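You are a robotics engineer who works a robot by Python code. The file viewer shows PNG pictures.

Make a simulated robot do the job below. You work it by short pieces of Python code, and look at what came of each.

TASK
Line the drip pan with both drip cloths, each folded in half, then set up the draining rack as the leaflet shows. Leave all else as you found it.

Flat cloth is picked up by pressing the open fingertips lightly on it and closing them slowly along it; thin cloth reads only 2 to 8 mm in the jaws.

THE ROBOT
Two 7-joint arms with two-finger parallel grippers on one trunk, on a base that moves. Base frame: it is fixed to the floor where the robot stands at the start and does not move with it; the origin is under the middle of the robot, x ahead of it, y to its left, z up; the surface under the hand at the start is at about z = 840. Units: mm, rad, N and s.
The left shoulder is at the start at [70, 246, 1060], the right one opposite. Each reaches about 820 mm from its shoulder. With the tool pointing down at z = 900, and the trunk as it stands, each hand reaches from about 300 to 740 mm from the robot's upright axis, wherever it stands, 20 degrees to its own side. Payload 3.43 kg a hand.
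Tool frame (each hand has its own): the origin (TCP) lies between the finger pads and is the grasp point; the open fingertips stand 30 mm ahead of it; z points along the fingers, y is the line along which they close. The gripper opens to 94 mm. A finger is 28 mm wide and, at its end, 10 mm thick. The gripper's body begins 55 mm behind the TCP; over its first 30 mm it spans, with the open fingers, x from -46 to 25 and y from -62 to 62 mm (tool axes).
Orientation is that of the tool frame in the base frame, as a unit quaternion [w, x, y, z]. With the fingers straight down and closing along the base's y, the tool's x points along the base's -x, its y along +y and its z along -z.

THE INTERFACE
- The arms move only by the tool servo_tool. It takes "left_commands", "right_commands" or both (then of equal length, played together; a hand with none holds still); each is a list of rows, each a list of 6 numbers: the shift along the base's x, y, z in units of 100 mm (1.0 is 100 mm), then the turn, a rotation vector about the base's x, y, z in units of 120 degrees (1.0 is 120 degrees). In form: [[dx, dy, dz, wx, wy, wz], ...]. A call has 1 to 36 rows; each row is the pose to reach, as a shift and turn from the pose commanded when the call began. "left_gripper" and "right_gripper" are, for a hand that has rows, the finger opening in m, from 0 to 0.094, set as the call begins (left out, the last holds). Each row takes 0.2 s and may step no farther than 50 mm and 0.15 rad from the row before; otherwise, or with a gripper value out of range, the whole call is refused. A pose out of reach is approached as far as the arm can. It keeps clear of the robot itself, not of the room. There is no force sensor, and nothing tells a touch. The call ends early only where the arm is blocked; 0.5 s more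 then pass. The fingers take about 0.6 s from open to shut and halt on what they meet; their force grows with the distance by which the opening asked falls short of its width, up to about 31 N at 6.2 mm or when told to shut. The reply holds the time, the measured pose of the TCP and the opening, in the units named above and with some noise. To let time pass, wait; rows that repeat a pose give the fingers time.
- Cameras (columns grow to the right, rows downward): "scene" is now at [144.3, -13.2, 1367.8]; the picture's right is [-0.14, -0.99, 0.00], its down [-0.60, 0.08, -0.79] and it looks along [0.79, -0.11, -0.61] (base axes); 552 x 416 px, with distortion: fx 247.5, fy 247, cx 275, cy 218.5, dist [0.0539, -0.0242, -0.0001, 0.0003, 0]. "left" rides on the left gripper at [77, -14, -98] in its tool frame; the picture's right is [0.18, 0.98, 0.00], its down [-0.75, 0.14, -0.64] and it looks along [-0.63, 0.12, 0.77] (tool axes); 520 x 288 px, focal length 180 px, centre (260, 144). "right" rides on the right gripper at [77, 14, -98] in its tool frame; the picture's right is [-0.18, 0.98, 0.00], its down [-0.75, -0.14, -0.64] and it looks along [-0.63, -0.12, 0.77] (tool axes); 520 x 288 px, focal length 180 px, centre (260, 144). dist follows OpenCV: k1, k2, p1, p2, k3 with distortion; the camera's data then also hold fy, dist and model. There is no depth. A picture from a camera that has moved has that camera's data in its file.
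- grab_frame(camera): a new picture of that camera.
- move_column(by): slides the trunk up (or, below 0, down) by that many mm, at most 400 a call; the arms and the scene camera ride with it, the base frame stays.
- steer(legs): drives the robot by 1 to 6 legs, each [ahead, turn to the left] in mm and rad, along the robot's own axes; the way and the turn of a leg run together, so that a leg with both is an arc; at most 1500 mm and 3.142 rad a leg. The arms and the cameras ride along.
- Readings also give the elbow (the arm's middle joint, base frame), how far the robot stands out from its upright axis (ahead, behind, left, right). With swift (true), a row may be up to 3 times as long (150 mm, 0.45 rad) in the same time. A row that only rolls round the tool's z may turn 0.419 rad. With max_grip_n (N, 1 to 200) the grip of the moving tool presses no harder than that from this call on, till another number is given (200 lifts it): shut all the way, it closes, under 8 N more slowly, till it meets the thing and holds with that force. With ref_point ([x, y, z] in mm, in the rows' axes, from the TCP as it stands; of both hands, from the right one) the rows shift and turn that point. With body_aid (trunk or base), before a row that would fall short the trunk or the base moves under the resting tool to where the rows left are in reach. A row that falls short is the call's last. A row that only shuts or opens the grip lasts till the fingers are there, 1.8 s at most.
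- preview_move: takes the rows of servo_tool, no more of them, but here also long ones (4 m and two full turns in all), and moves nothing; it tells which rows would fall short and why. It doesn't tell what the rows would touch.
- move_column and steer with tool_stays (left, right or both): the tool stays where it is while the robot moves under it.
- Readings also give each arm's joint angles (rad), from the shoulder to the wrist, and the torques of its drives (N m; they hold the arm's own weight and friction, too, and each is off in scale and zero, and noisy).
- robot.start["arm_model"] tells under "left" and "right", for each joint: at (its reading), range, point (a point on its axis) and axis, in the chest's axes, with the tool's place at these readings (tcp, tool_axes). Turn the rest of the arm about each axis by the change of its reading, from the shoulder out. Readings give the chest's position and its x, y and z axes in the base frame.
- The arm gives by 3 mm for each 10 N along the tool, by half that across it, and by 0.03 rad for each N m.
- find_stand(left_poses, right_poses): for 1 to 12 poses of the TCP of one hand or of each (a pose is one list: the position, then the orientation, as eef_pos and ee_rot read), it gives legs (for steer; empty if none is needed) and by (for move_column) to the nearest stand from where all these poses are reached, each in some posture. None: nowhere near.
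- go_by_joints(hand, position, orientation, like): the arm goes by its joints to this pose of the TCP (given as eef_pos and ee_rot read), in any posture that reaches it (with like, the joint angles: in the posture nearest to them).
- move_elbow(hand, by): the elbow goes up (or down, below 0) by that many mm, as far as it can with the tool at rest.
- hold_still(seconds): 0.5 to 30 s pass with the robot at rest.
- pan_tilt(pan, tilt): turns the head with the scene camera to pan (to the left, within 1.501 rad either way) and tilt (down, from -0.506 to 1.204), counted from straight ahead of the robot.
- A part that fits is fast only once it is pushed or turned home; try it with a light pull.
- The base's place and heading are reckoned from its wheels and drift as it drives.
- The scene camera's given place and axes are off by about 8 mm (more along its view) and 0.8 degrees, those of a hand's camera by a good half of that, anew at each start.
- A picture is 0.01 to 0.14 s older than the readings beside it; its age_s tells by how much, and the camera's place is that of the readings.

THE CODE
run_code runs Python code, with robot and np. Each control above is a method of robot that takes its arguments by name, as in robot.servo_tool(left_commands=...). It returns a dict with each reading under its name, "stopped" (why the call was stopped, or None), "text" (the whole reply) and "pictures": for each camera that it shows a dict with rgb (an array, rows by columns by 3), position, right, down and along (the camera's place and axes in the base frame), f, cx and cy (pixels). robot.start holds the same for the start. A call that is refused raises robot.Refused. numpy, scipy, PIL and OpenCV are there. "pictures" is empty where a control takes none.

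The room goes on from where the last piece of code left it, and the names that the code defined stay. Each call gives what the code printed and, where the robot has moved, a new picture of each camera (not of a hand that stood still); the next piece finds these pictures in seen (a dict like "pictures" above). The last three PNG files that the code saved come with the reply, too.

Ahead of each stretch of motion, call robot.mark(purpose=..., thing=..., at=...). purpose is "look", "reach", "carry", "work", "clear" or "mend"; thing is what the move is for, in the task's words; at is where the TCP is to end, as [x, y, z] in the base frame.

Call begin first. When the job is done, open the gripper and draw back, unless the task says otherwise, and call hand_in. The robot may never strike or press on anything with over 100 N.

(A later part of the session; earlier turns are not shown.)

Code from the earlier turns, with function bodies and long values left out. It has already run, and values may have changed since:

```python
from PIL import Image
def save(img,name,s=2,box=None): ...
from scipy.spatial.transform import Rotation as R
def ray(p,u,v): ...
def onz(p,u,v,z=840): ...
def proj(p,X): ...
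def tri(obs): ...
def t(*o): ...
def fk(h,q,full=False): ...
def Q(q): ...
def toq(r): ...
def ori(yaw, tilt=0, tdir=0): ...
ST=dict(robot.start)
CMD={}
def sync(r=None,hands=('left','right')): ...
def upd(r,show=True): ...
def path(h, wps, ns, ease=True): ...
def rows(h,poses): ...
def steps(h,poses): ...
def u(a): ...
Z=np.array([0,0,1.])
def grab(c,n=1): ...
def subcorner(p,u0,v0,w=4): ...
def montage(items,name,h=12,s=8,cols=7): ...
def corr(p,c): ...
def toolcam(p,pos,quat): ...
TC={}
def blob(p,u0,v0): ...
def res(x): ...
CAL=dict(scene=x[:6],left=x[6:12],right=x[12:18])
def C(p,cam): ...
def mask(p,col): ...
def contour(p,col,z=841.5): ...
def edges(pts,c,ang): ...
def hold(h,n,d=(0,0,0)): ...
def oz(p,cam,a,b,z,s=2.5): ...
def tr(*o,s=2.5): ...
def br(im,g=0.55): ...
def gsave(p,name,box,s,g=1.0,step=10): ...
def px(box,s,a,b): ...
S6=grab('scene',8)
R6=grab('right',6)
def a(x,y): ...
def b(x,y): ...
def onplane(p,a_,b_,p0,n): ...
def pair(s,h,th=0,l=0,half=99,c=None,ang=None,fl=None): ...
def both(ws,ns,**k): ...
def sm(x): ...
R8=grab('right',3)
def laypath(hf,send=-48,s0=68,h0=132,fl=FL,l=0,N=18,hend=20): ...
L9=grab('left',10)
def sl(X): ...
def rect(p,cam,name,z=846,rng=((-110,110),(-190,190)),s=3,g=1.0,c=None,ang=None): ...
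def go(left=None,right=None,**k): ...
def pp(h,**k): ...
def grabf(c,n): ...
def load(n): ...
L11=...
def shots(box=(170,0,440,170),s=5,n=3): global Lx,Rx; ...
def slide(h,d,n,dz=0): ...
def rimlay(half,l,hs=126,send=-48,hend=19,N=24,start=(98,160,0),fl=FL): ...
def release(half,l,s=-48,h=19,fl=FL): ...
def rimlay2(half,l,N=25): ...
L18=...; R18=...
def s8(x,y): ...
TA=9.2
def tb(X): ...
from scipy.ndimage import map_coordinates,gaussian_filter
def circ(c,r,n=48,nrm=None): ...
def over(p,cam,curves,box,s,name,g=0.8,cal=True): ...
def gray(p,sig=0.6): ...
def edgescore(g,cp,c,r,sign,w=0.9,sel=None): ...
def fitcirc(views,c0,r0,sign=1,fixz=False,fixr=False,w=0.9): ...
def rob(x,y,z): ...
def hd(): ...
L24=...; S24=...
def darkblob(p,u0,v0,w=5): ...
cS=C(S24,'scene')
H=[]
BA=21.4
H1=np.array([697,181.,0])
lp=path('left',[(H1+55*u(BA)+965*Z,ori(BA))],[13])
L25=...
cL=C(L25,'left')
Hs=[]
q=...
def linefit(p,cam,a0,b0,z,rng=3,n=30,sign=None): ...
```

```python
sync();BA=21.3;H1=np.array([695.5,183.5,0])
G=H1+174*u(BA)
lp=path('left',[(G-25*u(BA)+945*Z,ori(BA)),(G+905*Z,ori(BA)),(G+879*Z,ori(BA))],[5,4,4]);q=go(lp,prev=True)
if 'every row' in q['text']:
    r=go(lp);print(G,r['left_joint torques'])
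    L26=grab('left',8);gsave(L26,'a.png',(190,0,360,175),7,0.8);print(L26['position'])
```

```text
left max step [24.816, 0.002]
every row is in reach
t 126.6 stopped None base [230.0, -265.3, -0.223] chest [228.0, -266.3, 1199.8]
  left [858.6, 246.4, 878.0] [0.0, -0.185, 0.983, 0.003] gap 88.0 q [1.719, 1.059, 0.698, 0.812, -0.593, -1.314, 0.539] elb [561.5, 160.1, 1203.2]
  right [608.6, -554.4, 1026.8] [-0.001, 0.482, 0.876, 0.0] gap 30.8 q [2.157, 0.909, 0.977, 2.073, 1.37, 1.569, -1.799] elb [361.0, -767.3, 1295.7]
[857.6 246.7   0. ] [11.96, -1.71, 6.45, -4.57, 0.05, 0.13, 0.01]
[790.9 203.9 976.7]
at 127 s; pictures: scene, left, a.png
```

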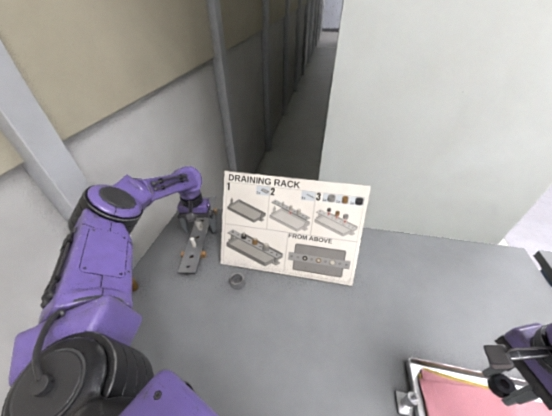

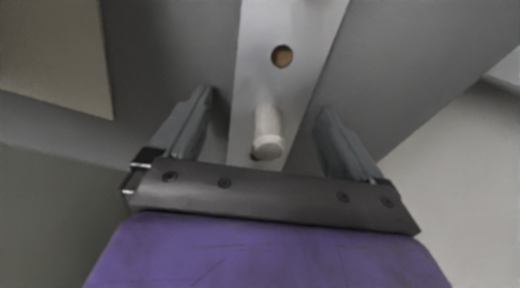

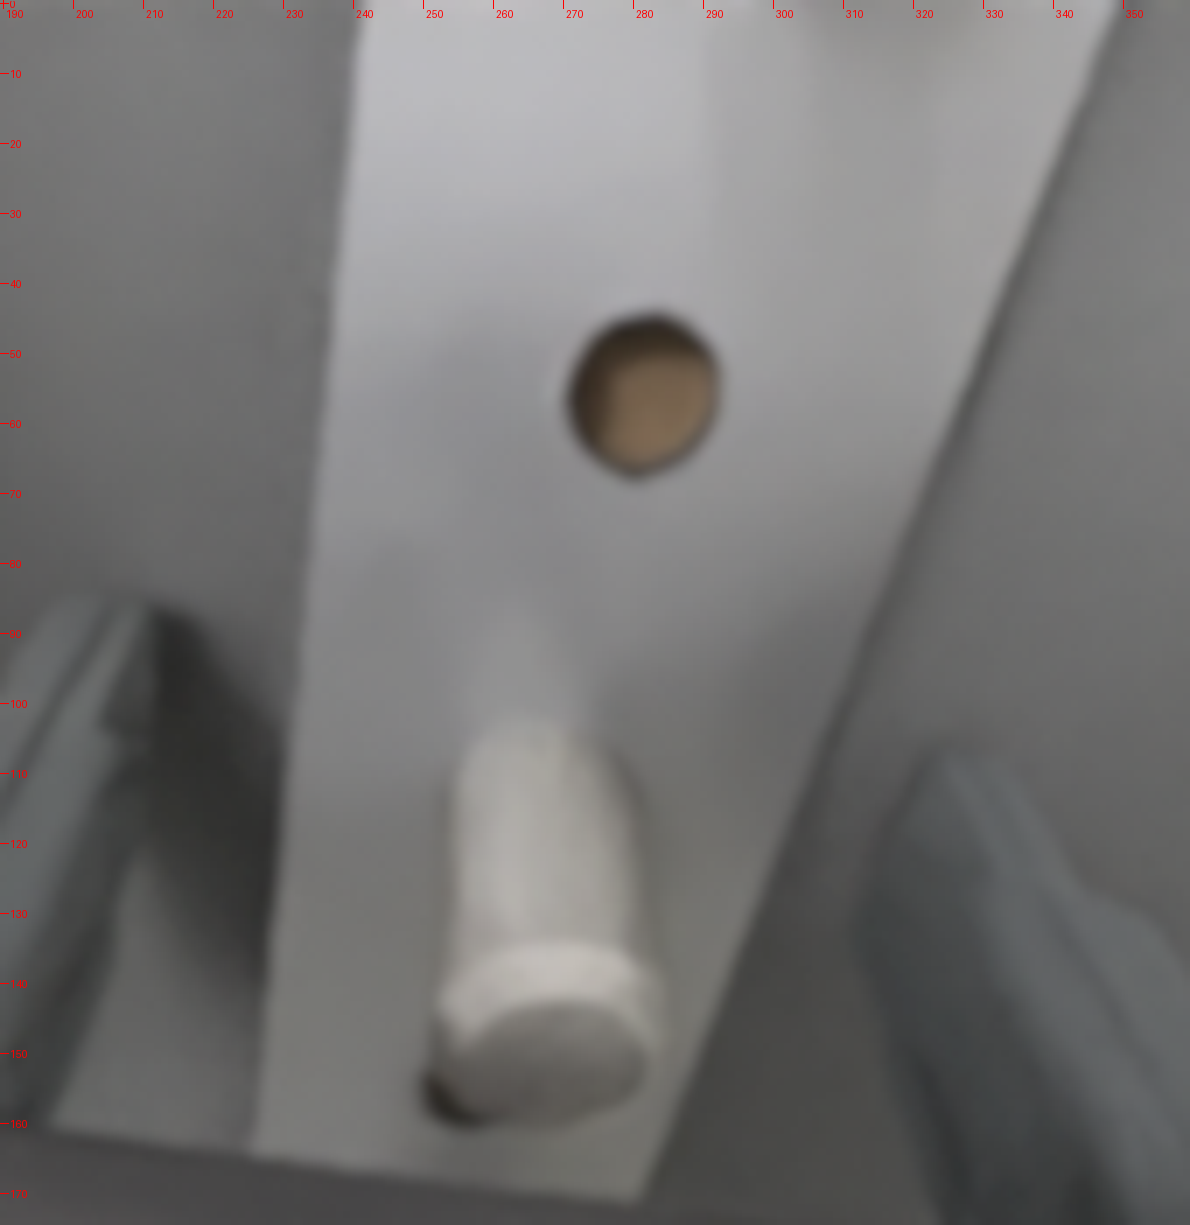

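```python
cL=C(L26,'left');tcp=np.array(ST['left_eef_pos'])
for a0,b0,sg in(((241,3),(226,160),1),((348,3),(282,165),-1)):
    m,an=linefit(L26,'left',a0,b0,862.5,sign=sg);print(m,round(an,2),round((m-tcp)@u(BA+90),1))
c_,r_,_=fitcirc([(L26,'left')],onz(cL,281.5,56,862.5),6,fixz=True);print(c_,r_,(c_-tcp)@u(BA),(c_-tcp)@u(BA+90))
print(tri([(cL,*proj(cL,c_)[0]),(C(L25,'left'),*proj(C(L25,'left'),Hs[2])[0])]))
tl=corr(TC['left'],CAL['left']);print(proj(tl,[(12,0,30),(14,0,10),(14,0,-40),(12,44,30),(12,-44,30)]))
```

```text
[849.  213.9 862.5] 21.1 -26.8
[821.9 261.7 862.5] 21.27 27.6
[814.  229.8 862.5] 6.73927220212957 -47.54627320361733 0.7062700094757212
(array([814.2, 230.1, 861.3]), [array([-0., -0.]), array([0., 0.])])
[[268.5  97.8]
 [270.  108.2]
 [273.8 159.5]
 [321.2 107.1]
 [211.9  87.8]]
at 127 s; pictures: none, as the robot has not moved
```

```python
sync()
r=go(hold('left',4),gl=0);zg=r['left_eef_pos'][2]
L27=grab('left',6)
robot.mark(purpose='carry',thing='peg bar of the draining rack',at=[float(x) for x in CMD['left'][0]+60*Z])
if 48<r['left_finger_gap']<56:
    r=go(path('left',[(CMD['left'][0]+60*Z,ori(BA))],[7]));print(r['left_joint torques'])
    L28=grab('left',6)
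    a_=gsave(L27,'a.png',(210,0,360,175),4,0.8);b_=gsave(L28,'a.png',(210,0,360,175),4,0.8);M=Image.new('RGB',(1200,700));M.paste(a_,(0,0));M.paste(b_,(600,0));M.save('a.png')
    print(darkblob(L27,281,56,15),darkblob(L28,281,56,15))
```

```text
t 128.0 stopped None base [229.9, -265.3, -0.223] chest [227.7, -266.4, 1199.8]
  left [857.3, 247.5, 879.1] [0.0, -0.186, 0.983, 0.003] gap 53.6 q [1.721, 1.061, 0.696, 0.813, -0.593, -1.312, 0.539] elb [561.9, 161.4, 1199.9]
  right [608.4, -554.4, 1026.9] [-0.001, 0.482, 0.876, 0.0] gap 30.8 q [2.157, 0.909, 0.977, 2.073, 1.37, 1.569, -1.799] elb [361.0, -767.3, 1295.7]
t 130.8 stopped None base [230.0, -265.3, -0.223] chest [227.5, -265.1, 1200.2]
  left [857.2, 244.7, 940.8] [-0.001, -0.185, 0.983, 0.002] gap 53.6 q [1.911, 1.14, 0.714, 0.923, -0.689, -1.47, 0.668] elb [542.5, 176.2, 1226.3]
  right [608.9, -554.0, 1026.8] [-0.001, 0.482, 0.876, -0.001] gap 30.8 q [2.157, 0.909, 0.976, 2.073, 1.368, 1.567, -1.799] elb [358.0, -768.1, 1295.7]
[13.26, -4.44, 9.29, -4.4, 0.11, -0.03, 0.02]
[280.9  56. ] [282.9  56.9]
at 131 s; pictures: scene, left, a.png
```

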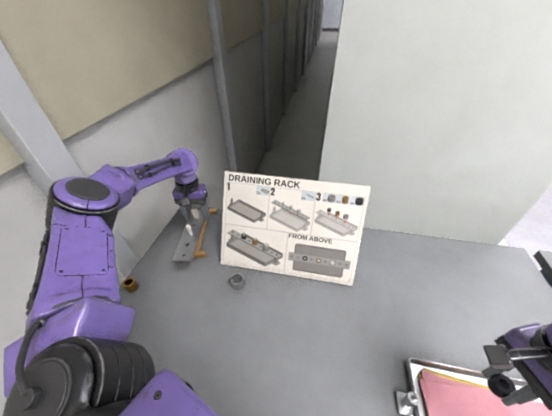

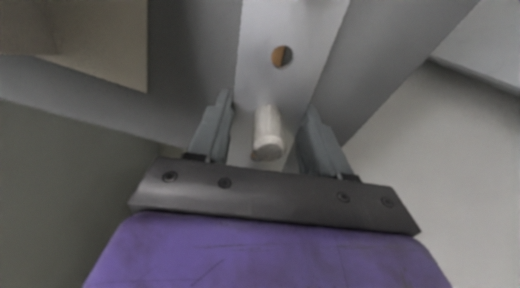

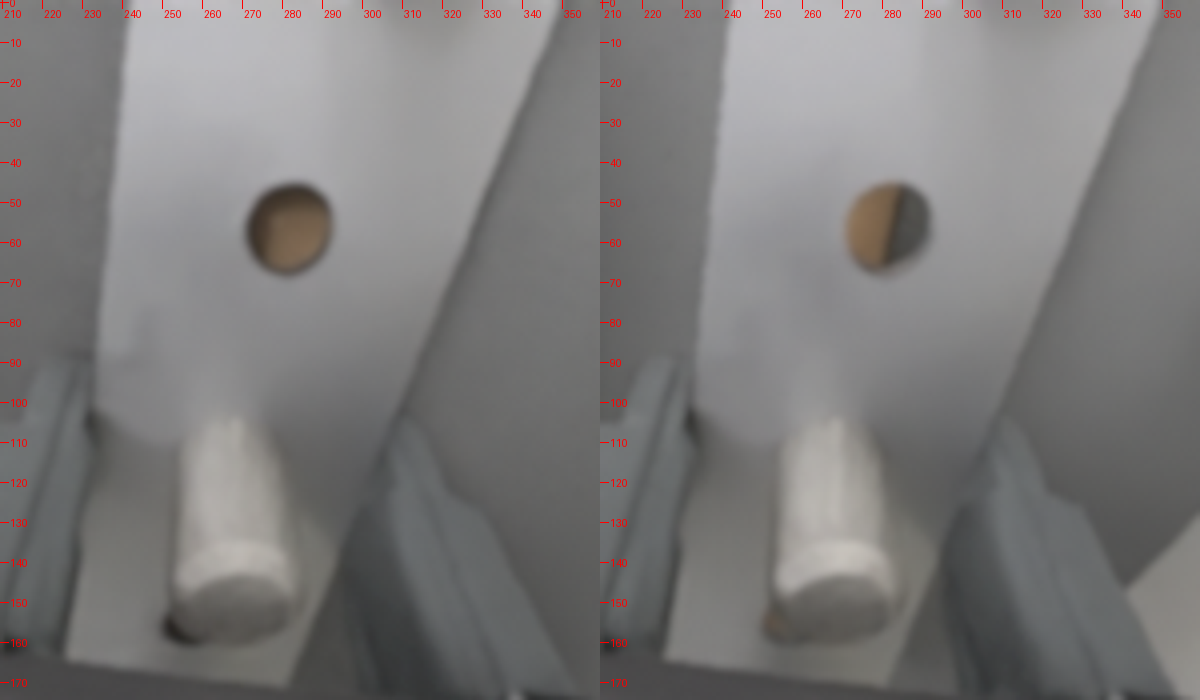

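```python
def T(d,l,z): return d*u(TA)+l*u(TA+90)+z*Z
print(tb(CMD['left'][0]))
lp=path('left',[(T(770,86,990),ori(BA)),(T(625,32,1008),ori(TA-8)),(T(625,-150,1010),ori(TA-45)),(T(630,-390,1005),ori(TA-70))],[6,7,7,9])
worst=1e9
for p_,r_ in lp:
    for sx in(-194,186):
        for sy in(-27,27):
            X=tb(p_+r_.apply([-sx,sy,17]));dl=757+(X[2]-840)*158/261
            if -445<X[1]<0: worst=min(worst,dl-X[0])
print('gap to leaflet',worst)
q=go(lp,prev=True)
if 'every row' in q['text'] and worst>35:
    robot.mark(purpose='carry',thing='peg bar of the draining rack',at=[610,-622,960])
    r=go(lp)
    r=upd(robot.steer(legs=[[0,-0.42]]),False)
    r=upd(robot.pan_tilt(pan=0.0,tilt=0.95));sync(r)
    S29=grab('scene',8);L29=grab('left',8);R29=grab('right',8);save(S29['rgb'],'a.png',2.5)
```

```text
[886.9 106.  938. ]
gap to leaflet 38.3092993491681
left max step [29.548, 0.092]
every row is in reach
t 137.2 stopped None base [230.0, -265.3, -0.223] chest [228.1, -266.2, 1200.3]
  left [681.4, -286.2, 1006.7] [0.0, 0.507, 0.862, 0.0] gap 53.6 q [2.058, 0.517, 1.04, 1.906, -0.836, -1.412, 0.778] elb [612.6, 22.5, 1310.3]
  right [608.6, -554.5, 1026.8] [-0.001, 0.482, 0.876, 0.0] gap 30.8 q [2.157, 0.909, 0.977, 2.073, 1.37, 1.569, -1.799] elb [362.4, -769.3, 1294.9]
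t 140.7 stopped None base [225.2, -268.6, -0.647] chest [228.4, -265.6, 1199.7]
  left [634.6, -472.1, 1006.5] [-0.001, 0.676, 0.737, -0.001] gap 53.6 q [2.058, 0.518, 1.04, 1.906, -0.836, -1.412, 0.777] elb [694.3, -164.0, 1308.8]
  right [456.0, -688.0, 1027.6] [-0.002, 0.656, 0.755, -0.001] gap 30.8 q [2.157, 0.909, 0.976, 2.072, 1.37, 1.569, -1.801] elb [141.5, -778.3, 1296.0]
at 141 s; pictures: scene, right, left, a.png
```

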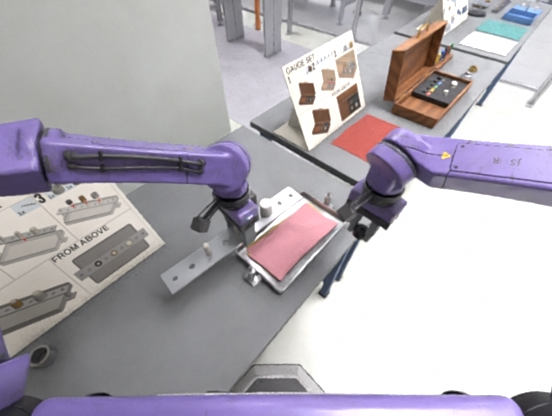

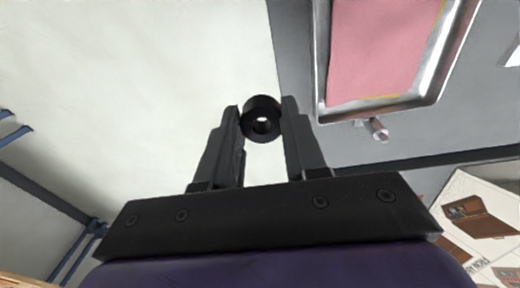

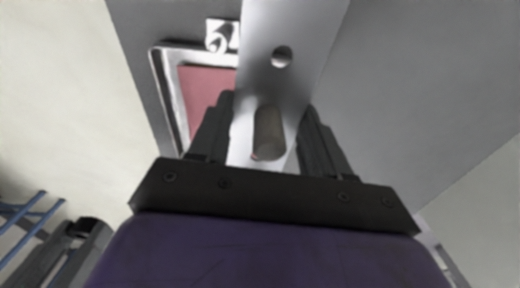

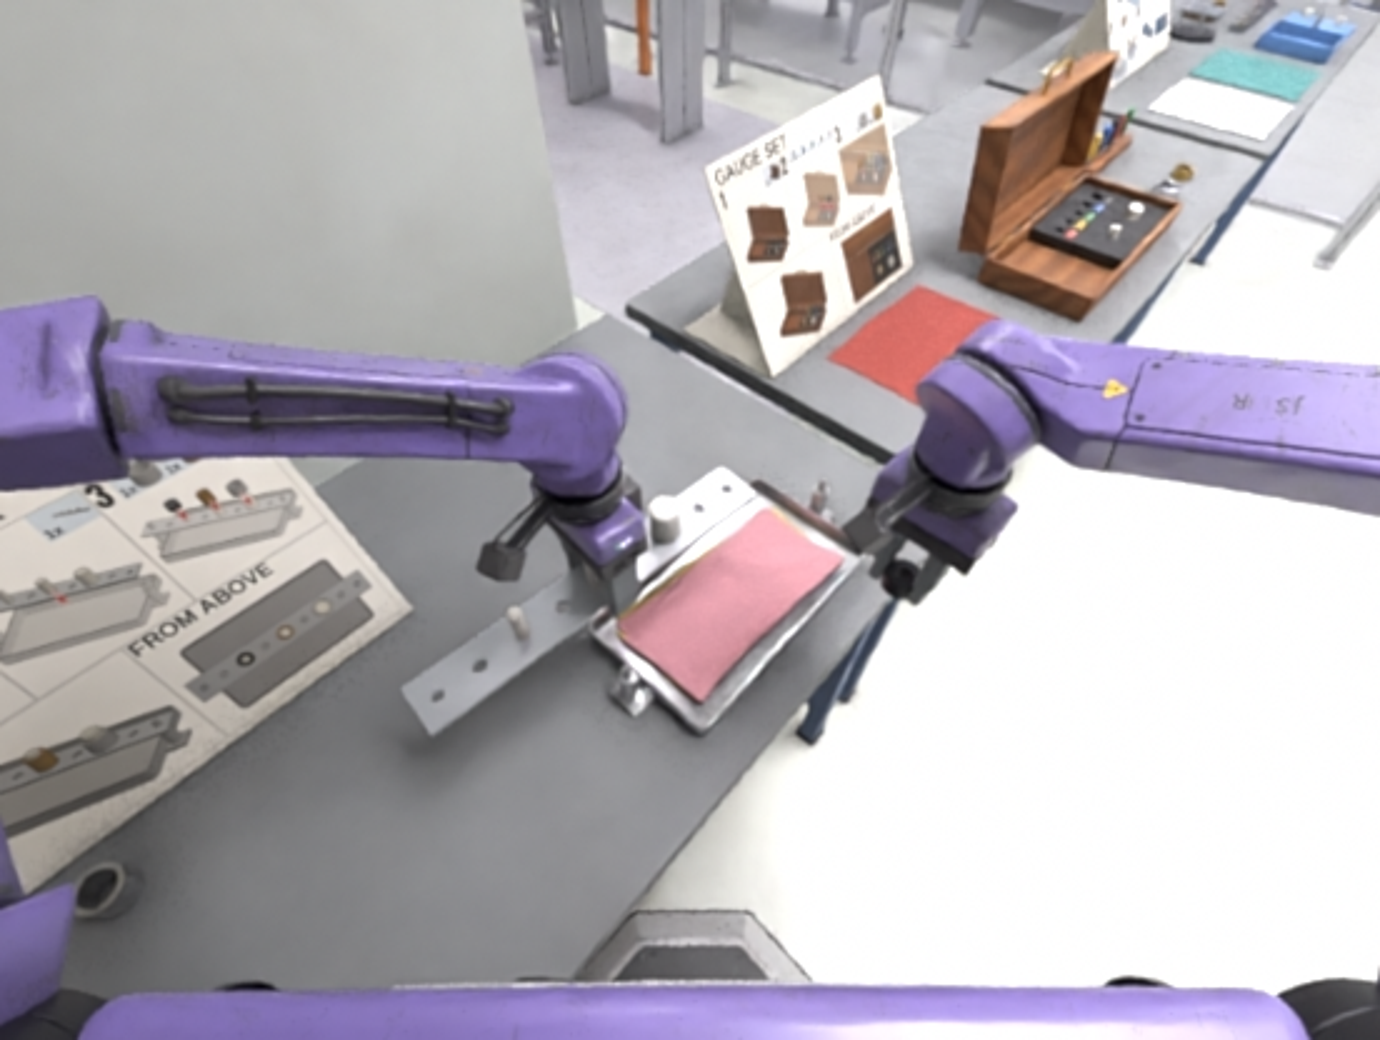

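```python
def panel(items,name,cols=None):
    ims=[gsave(p,name,box,s,g,step=st) for p,box,s,g,st in items];cols=cols or len(ims)
    W=max(i.width for i in ims);Hh=max(i.height for i in ims);M=Image.new('RGB',(W*cols,Hh*((len(ims)+cols-1)//cols)))
    for k,i in enumerate(ims):M.paste(i,(W*(k%cols),Hh*(k//cols)))
    M.save(name)
panel([(L29,(195,12,245,62),13,1.0,5),(R29,(350,105,400,155),13,1.0,5)],'a.png')
panel([(S29,(235,255,270,290),18,1.0,5),(S29,(312,183,347,218),18,1.0,5),(S29,(160,258,195,293),18,1.0,5),(S29,(272,180,307,215),18,1.0,5)],'b.png',2)
panel([(L11,(345,0,405,50),10,1.0,5),(L18,(300,0,360,50),10,1.0,5),(L9,(350,5,410,55),10,1.0,5),(R18,(285,95,345,145),10,1.0,5)],'c.png',2)
```

```text
at 141 s; pictures: a.png, b.png, c.png
```

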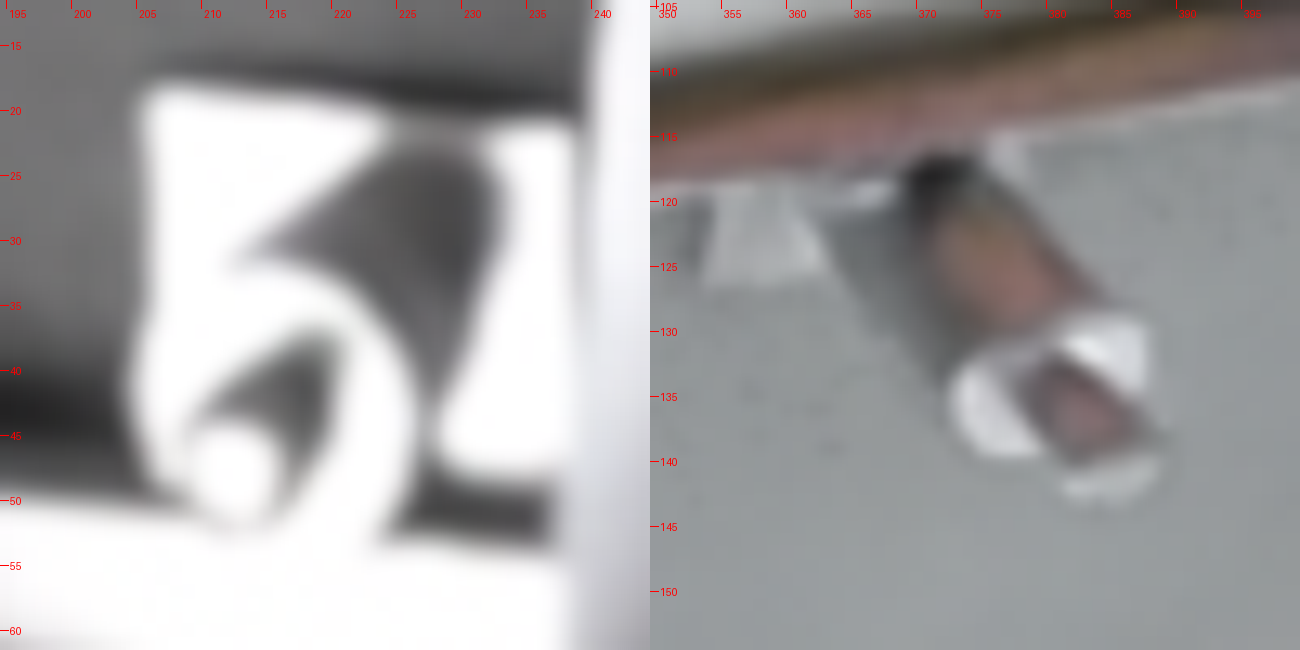

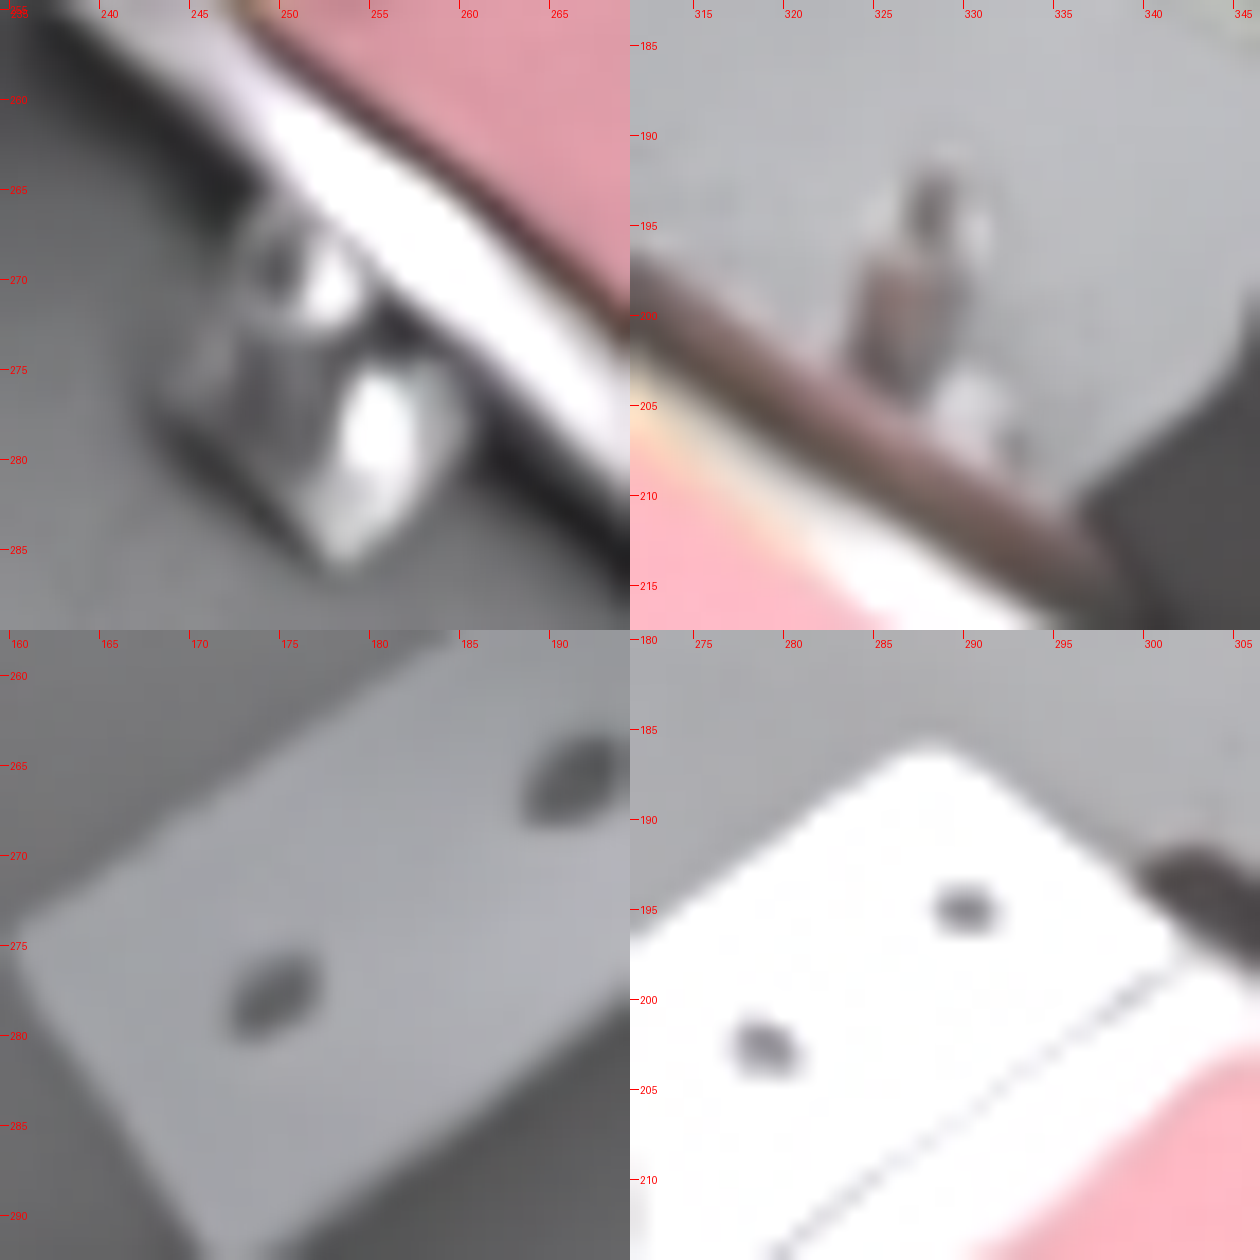

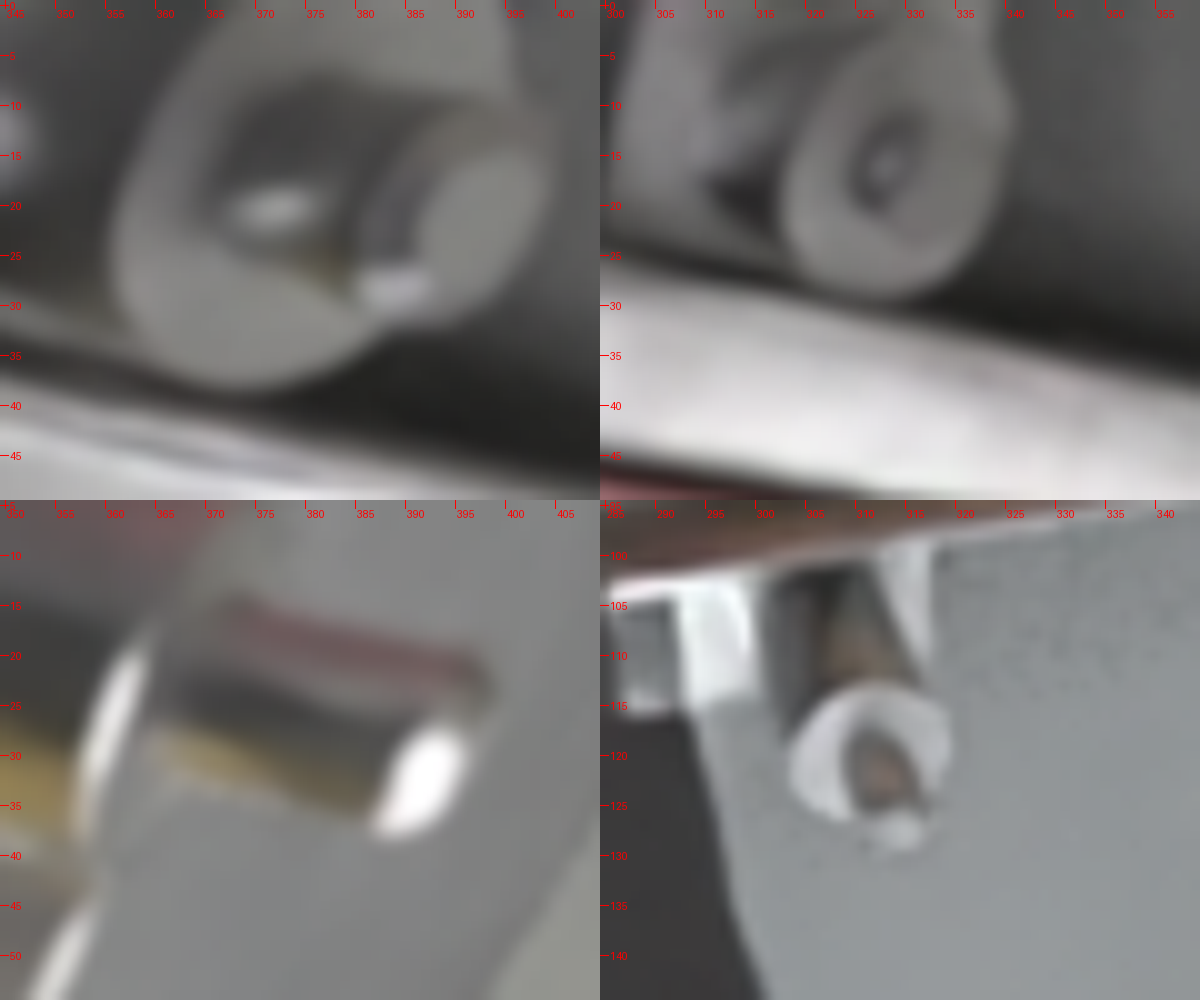

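```python
c11=C(L11,'left');c18=C(L18,'left');c9=C(L9,'left')
top,e=tri([(c11,392.3,22.7),(c18,331.8,20.3),(c9,395.8,30.5),(C(R6,'right'),217.8,99.3)]);print('top',top,e)
sh,e=tri([(c11,374,15.5),(c18,329.3,16),(C(R6,'right'),220.9,91.8),(C(S6,'scene'),242.4,247.3)]);print('shoulder',sh,e)
cen=(top+sh)/2
def pinc(c,zs=897,zt=917,rs=11,rp=4.7,rt=3.2,ch=3): return [circ([c[0],c[1],zs],rs,32),circ([c[0],c[1],zs],rp,20),circ([c[0],c[1],zt-ch],rp,20),circ([c[0],c[1],zt],rt,16)]
def panel2(items,name,cols=None):
    ims=[over(p,cam,cv,box,s,name,g) for p,cam,cv,box,s,g in items];cols=cols or len(ims)
    W=max(i.width for i in ims);Hh=max(i.height for i in ims);M=Image.new('RGB',(W*cols,Hh*((len(ims)+cols-1)//cols)))
    for k,i in enumerate(ims):M.paste(i,(W*(k%cols),Hh*(k//cols)))
    M.save(name)
panel2([(L11,'left',pinc(cen,sh[2],top[2]),(345,0,405,50),10,1),(L18,'left',pinc(cen,sh[2],top[2]),(300,0,360,50),10,1),(L9,'left',pinc(cen,sh[2],top[2]),(350,5,410,55),10,1)],'a.png',2)
print('right pin stand2',tri([(C(R18,'right'),311.3,119.6),(C(R8,'right'),223.3,138),(C(S6,'scene'),378,217)]))
cL=C(L29,'left');cR=C(R29,'right');cS=C(S29,'scene')
print('L pin',onz(cL,212.4,47.8,top[2]),onz(cL,215.5,43.5,sh[2]),onz(cS,251.3,269.5,sh[2]),tri([(cL,215.5,43.5),(cS,251.3,269.5)]))
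print('R pin',onz(cR,385.3,141.5,top[2]),onz(cR,380.2,134.2,sh[2]),onz(cS,327.9,195.3,sh[2]),tri([(cR,380.2,134.2),(cS,327.9,195.3)]))
tcp=np.array(ST['left_eef_pos']);rot=Q(ST['left_ee_rot'])
for x_,q in((174.2,(174.7,278)),(-165.8,(290.1,195))):
    X=tcp+rot.apply([x_,0,17]);b_=darkblob(S29,*q,4);print('hole pred',X,proj(cS,X)[0],b_,onz(cS,*b_,X[2]))
```

```text
top [ 571.4 -456.9  914.4] [array([-5.3, -0.5]), array([ 1.9, -1.2]), array([0.9, 2.3]), array([ 0.5, -0.1])]
shoulder [ 572.2 -455.   896.3] [array([ 0.2, -0.6]), array([ 0.7, -1. ]), array([0.2, 0.7]), array([0.2, 0.3])]
right pin stand2 (array([ 629.6, -788.2,  897.6]), [array([1. , 0.8]), array([-0.6, -1. ]), array([0.2, 0.2])])
L pin [ 576.5 -453.   914.4] [ 576.  -453.1  896.3] [ 575.  -454.   896.3] (array([ 575.7, -454. ,  894.4]), [array([-0. ,  0.4]), array([-0.1,  0.1])])
R pin [ 630.8 -788.2  914.4] [ 632.5 -788.4  896.3] [ 634.8 -786.1  896.3] (array([ 640.9, -795.9,  884.9]), [array([ 0.1, -0.7]), array([ 0.3, -0.2])])
hole pred [ 619.5 -298.6  989.5] [174.4 278. ] [174.7 278. ] [ 619.3 -299.2  989.5]
hole pred [ 648.8 -637.3  989.5] [289.7 195.2] [290.2 195.1] [ 648.3 -638.4  989.5]
at 141 s; pictures: a.png
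```

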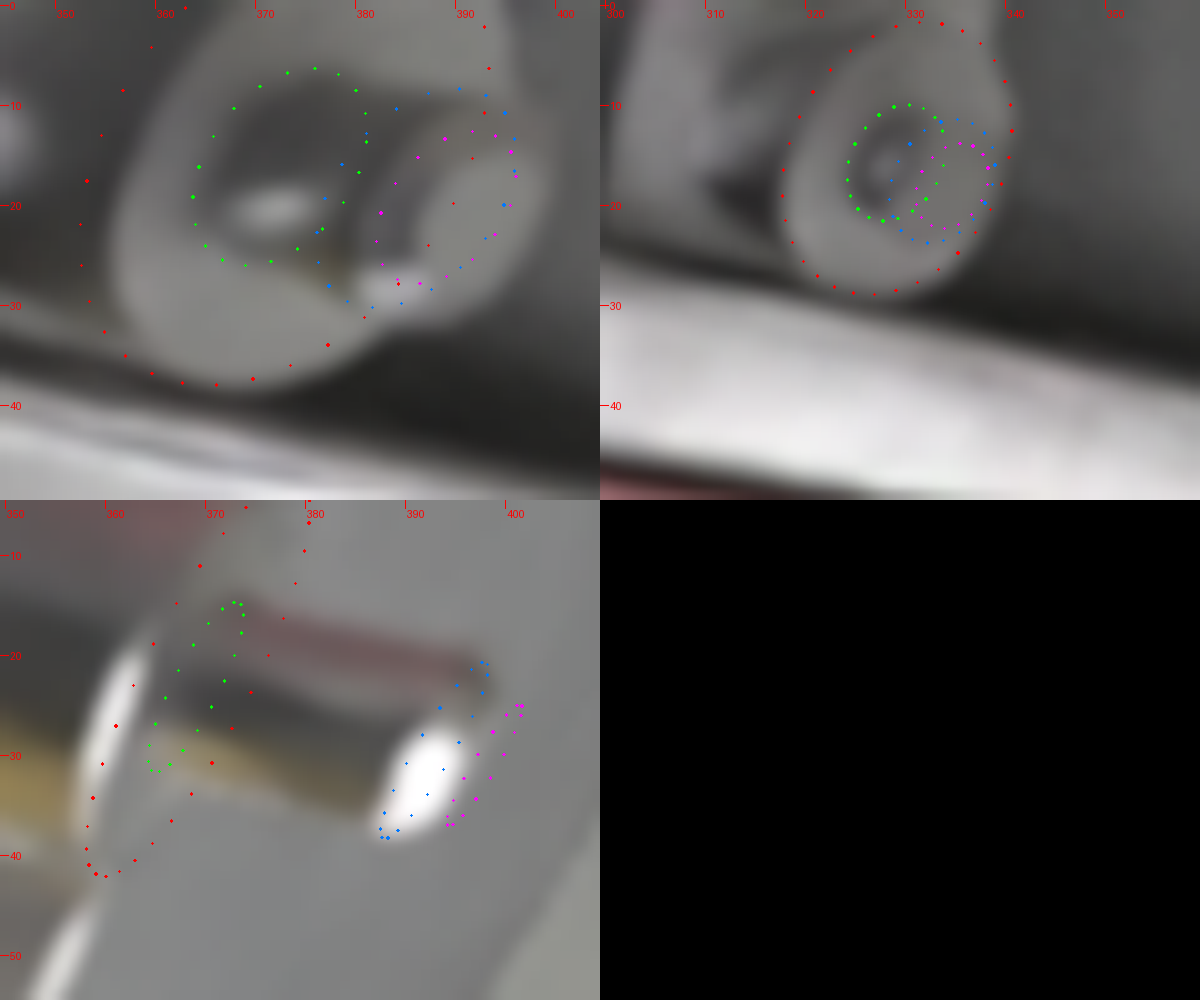

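```python
PL=np.array([576.0,-453.3,0]);PR=np.array([632.5,-788.0,0]);PM=(PL+PR)/2;PB=np.degrees(np.arctan2(*(PL-PR)[[1,0]]))-90;print(PB)
def barpose(z,ds=0,dl=0,dy=0):
    r_=ori(PB-90+dy);return (PM+ds*u(PB)+dl*u(PB+90)-r_.apply([4.4,0,0])+z*Z,r_)
lp=path('left',[barpose(985,12,25),barpose(942)],[8,7])
ry=-130;rt=PR-ori(ry).apply([52,10,0])+975*Z
rp=path('right',[(rt+[-30,10,40],ori(ry+10)),(rt,ori(ry))],[9,6])
print(min(np.linalg.norm(a_[0]-(b_[0]+b_[1].apply([77,14,0])))for a_,b_ in zip(lp,rp)))
q=go(lp,rp,prev=True)
if 'every row' in q['text']:
    robot.mark(purpose='carry',thing='peg bar of the draining rack',at=[float(x) for x in barpose(917)[0]])
    r=go(lp,rp);print(lp[-1][0],toq(lp[-1][1]))
    S30=grab('scene',10);R30=grab('right',8);L30=grab('left',4)
    gsave(R30,'a.png',(210,0,330,110),10,1.0,5);gsave(S30,'b.png',(225,170,350,300),9,1.0)
```

```text
9.58164777382602
148.38682783873836
left max step [22.051, 0.01]
right max step [25.625, 0.074]
every row is in reach
t 145.0 stopped None base [225.2, -268.6, -0.647] chest [228.6, -266.4, 1200.2]
  left [605.2, -623.8, 941.9] [0.001, 0.648, 0.762, 0.001] gap 53.6 q [1.787, -0.026, 1.065, 1.23, -0.773, -1.4, 0.761] elb [641.6, -308.9, 1247.9]
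  right [591.2, -820.6, 975.4] [-0.002, 0.906, 0.424, 0.002] gap 30.8 q [1.808, 0.501, 1.031, 1.147, 1.506, 1.527, -1.438] elb [274.8, -752.8, 1249.4]
[ 605. -625.  942.] [0.0, 0.6455800039658464, 0.7636926466055948, 0.0]
at 145 s; pictures: scene, right, left, a.png, b.png
```

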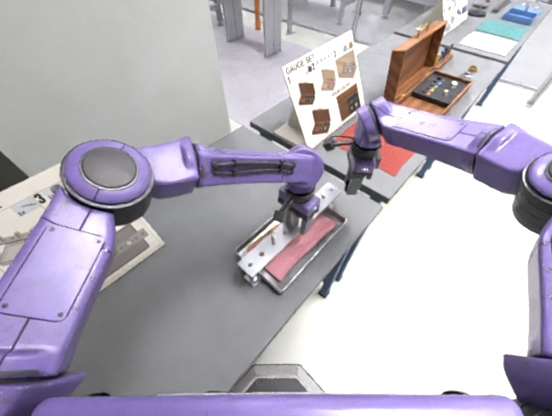

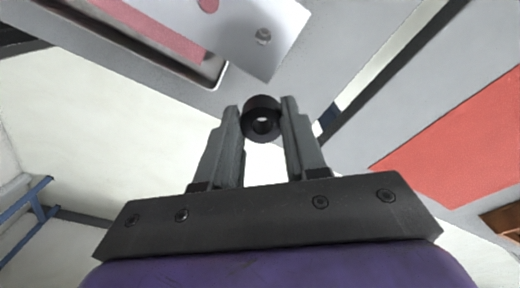

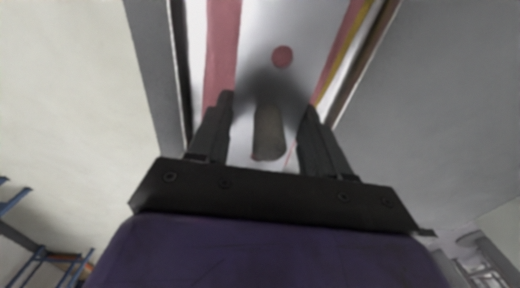

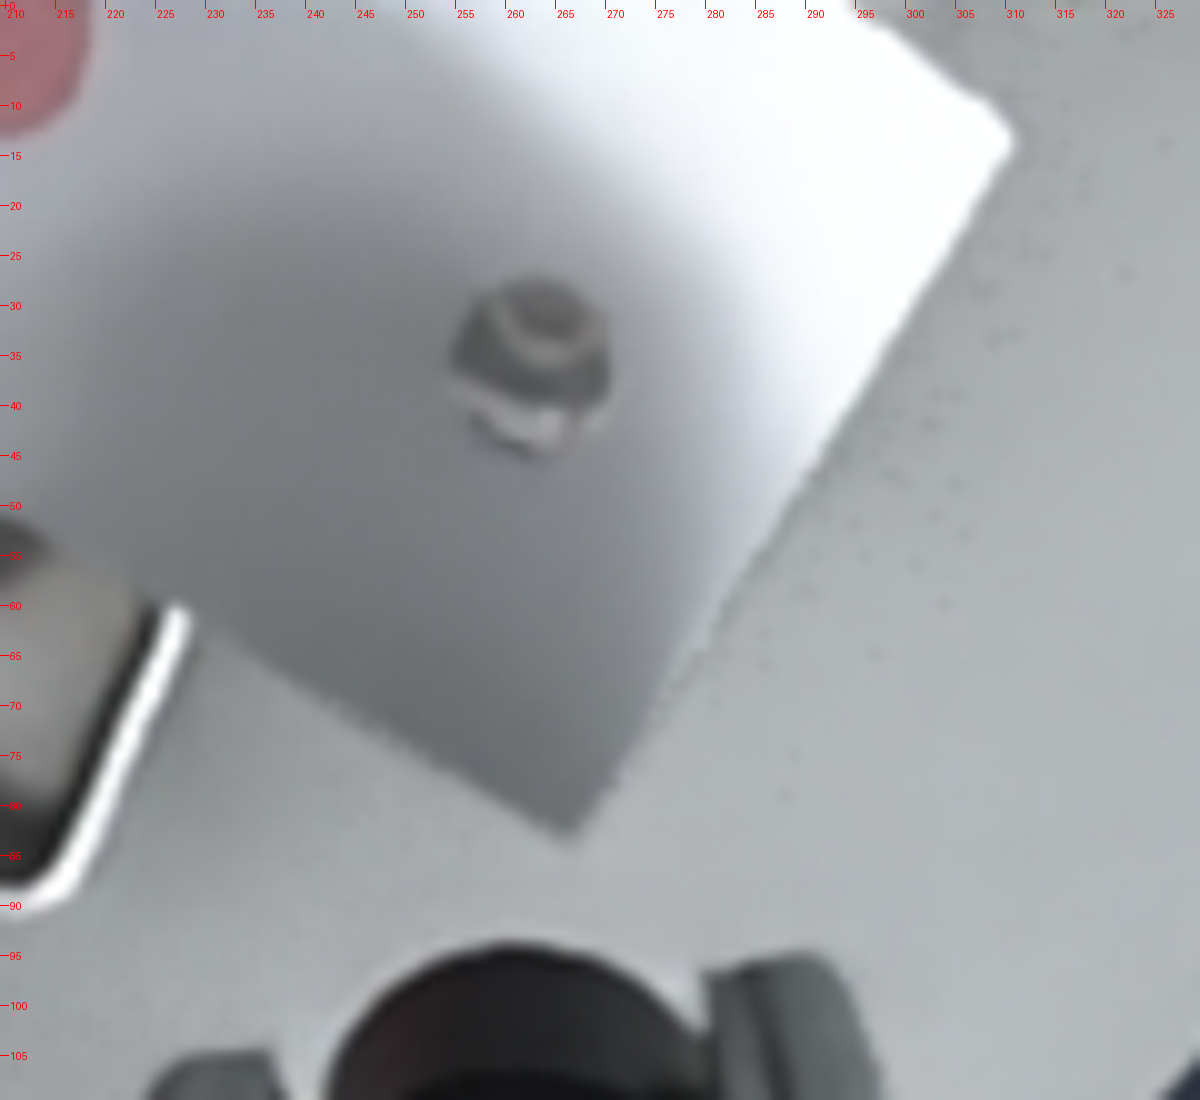

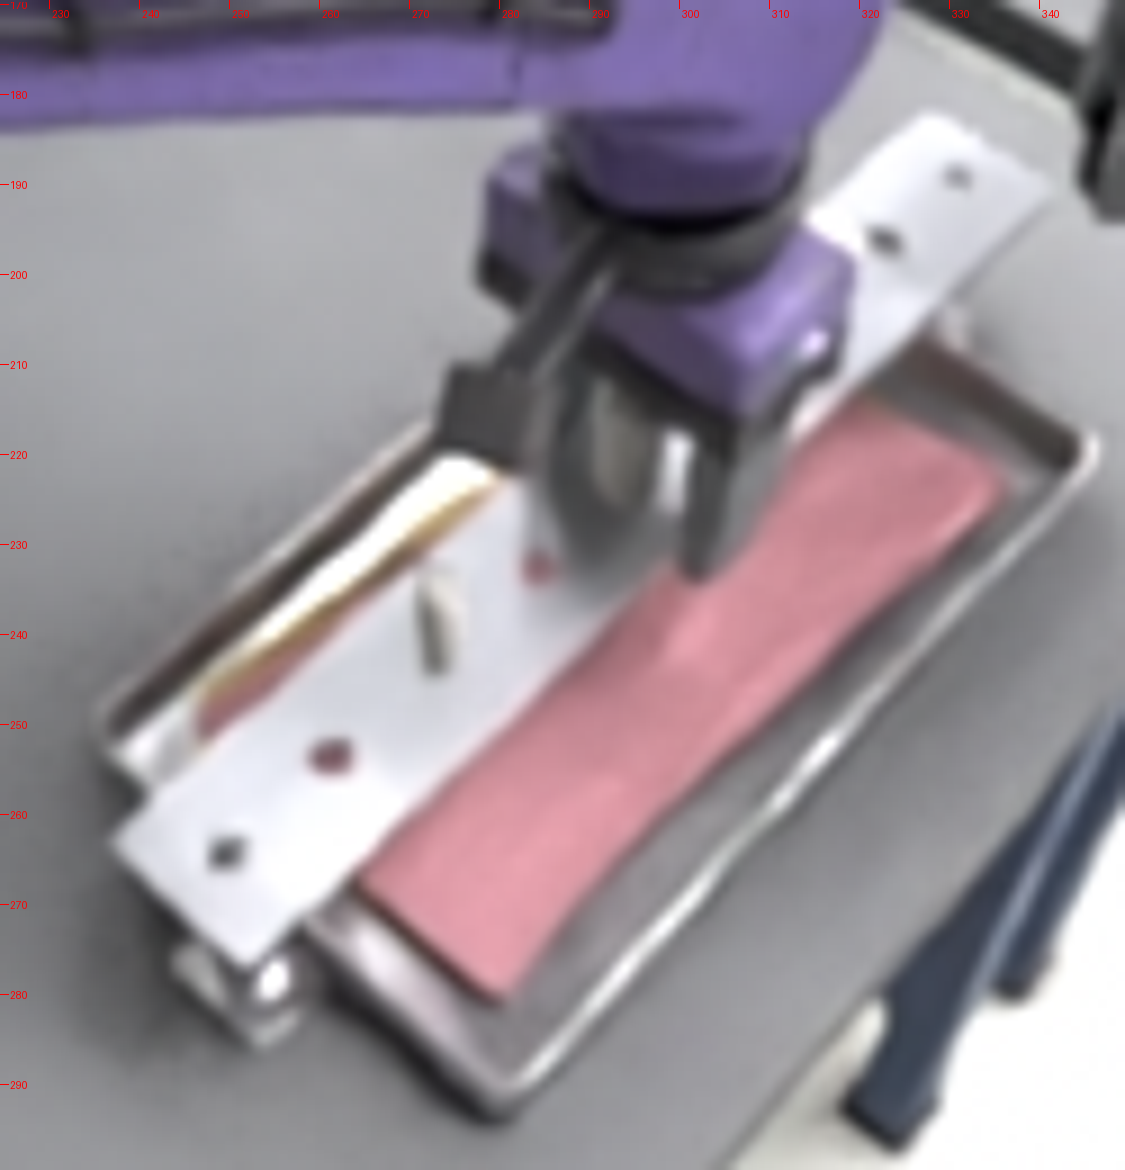

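```python
cR=C(R30,'right');cS=C(S30,'scene')
def bc(X): d_=np.array(X)-PM;return np.array([d_@u(PB),d_@u(PB+90),X[2]])
zt_=925
hole=onz(cR,262.5,36.3,zt_);pin=onz(cR,264.4,30.2,914)
print('right hole',bc(hole),'pin',bc(pin))
tcp=np.array(ST['left_eef_pos']);rot=Q(ST['left_ee_rot'])
print('model',bc(tcp+rot.apply([174.4,0,17])),bc(tcp+rot.apply([-165.6,0,17])))
hl=darkblob(S30,249.6,264.3,4);hr=darkblob(S30,331,189,3);print(hl,hr,bc(onz(cS,*hl,zt_)),bc(onz(cS,*hr,zt_)))
print('tri right hole',bc(tri([(cR,262.5,36.3),(cS,*hr)])[0]))
print('scene pins',bc(onz(C(S29,'scene'),251.3,269.5,896.3)),bc(onz(C(S29,'scene'),327.9,195.3,896.3)),S29['position'],S30['position'])
print('corners',bc(onz(cR,266.5,84.5,zt_)),bc(onz(cR,311.5,13,zt_)))
panel2([(R30,'right',[circ(hole,5.3,32),circ(hole-4*Z,5.3,32),circ(pin,3,16),circ(pin-3*Z,4.65,24)],(245,18,281,54),22,1.0)],'a.png')
```

```text
right hole [  -0.9 -169.3  925. ] pin [   1.6 -169.4  914. ]
model [  1.5 171.1 924.9] [  -0.5 -168.9  924.9]
[249.6 264.4] [331.  189.3] [  0.6 169.6 925. ] [  -1.5 -171.3  925. ]
tri right hole [  -1.4 -169.6  926.3]
scene pins [ -1.1 169.2 896.3] [   2.6 -168.2  896.3] [ 330.9 -344.4 1482.3] [ 330.6 -344.8 1482.9]
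corners [ -28.5 -189.2  925. ] [  25.9 -190.   925. ]
at 145 s; pictures: a.png
```

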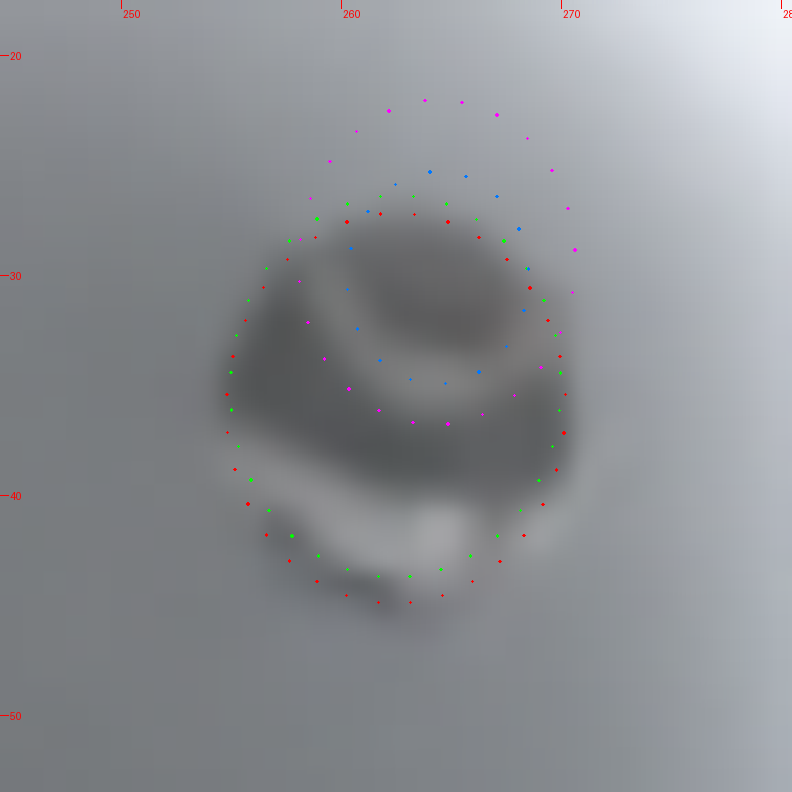

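```python
def nudge(h,d,dy=0,n=3,rv=None):
    p_,r_=CMD[h];r2=R.from_euler('z',dy,degrees=True)*r_
    if rv is not None:r2=R.from_rotvec(rv)*r2
    return path(h,[(p_+np.array(d,float),r2)],[n])
r=go(nudge('left',0.55*u(PB)-0.3*u(PB+90)-4.5*Z,0.72,4))
def lookbar():
    global S31,R31
    S31=grab('scene',10);R31=grab('right',8);cR=C(R31,'right');cS=C(S31,'scene')
    tcp=np.array(ST['left_eef_pos']);rot=Q(ST['left_ee_rot']);ml=tcp+rot.apply([174.4,0,17]);mr=tcp+rot.apply([-165.6,0,17])
    print('model',bc(ml),bc(mr))
    hl=darkblob(S31,*proj(cS,ml)[0],4);print('scene left hole',hl,bc(onz(cS,*hl,ml[2])))
    panel([(R31,(245,12,281,54),20,1.0,5),(S31,(233,250,269,292),20,1.0,5)],'a.png')
    return ml,mr
ml,mr=lookbar();print(r['left_joint torques'])
```

```text
t 145.9 stopped None base [225.2, -268.6, -0.647] chest [228.7, -266.4, 1200.1]
  left [606.4, -623.9, 937.8] [-0.001, 0.644, 0.765, 0.002] gap 53.6 q [1.782, -0.028, 1.058, 1.227, -0.775, -1.393, 0.764] elb [640.0, -312.6, 1248.7]
  right [591.4, -820.5, 975.5] [-0.002, 0.905, 0.424, 0.002] gap 30.8 q [1.81, 0.501, 1.031, 1.147, 1.506, 1.527, -1.438] elb [274.8, -752.8, 1249.4]
model [  0.9 170.9 921.5] [   2.3 -169.1  920.1]
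scene left hole [249.6 265.3] [  0.4 170.2 921.5]
[16.56, 1.91, 10.89, -3.29, 0.0, 0.16, 0.03]
at 146 s; pictures: scene, left, a.png
```

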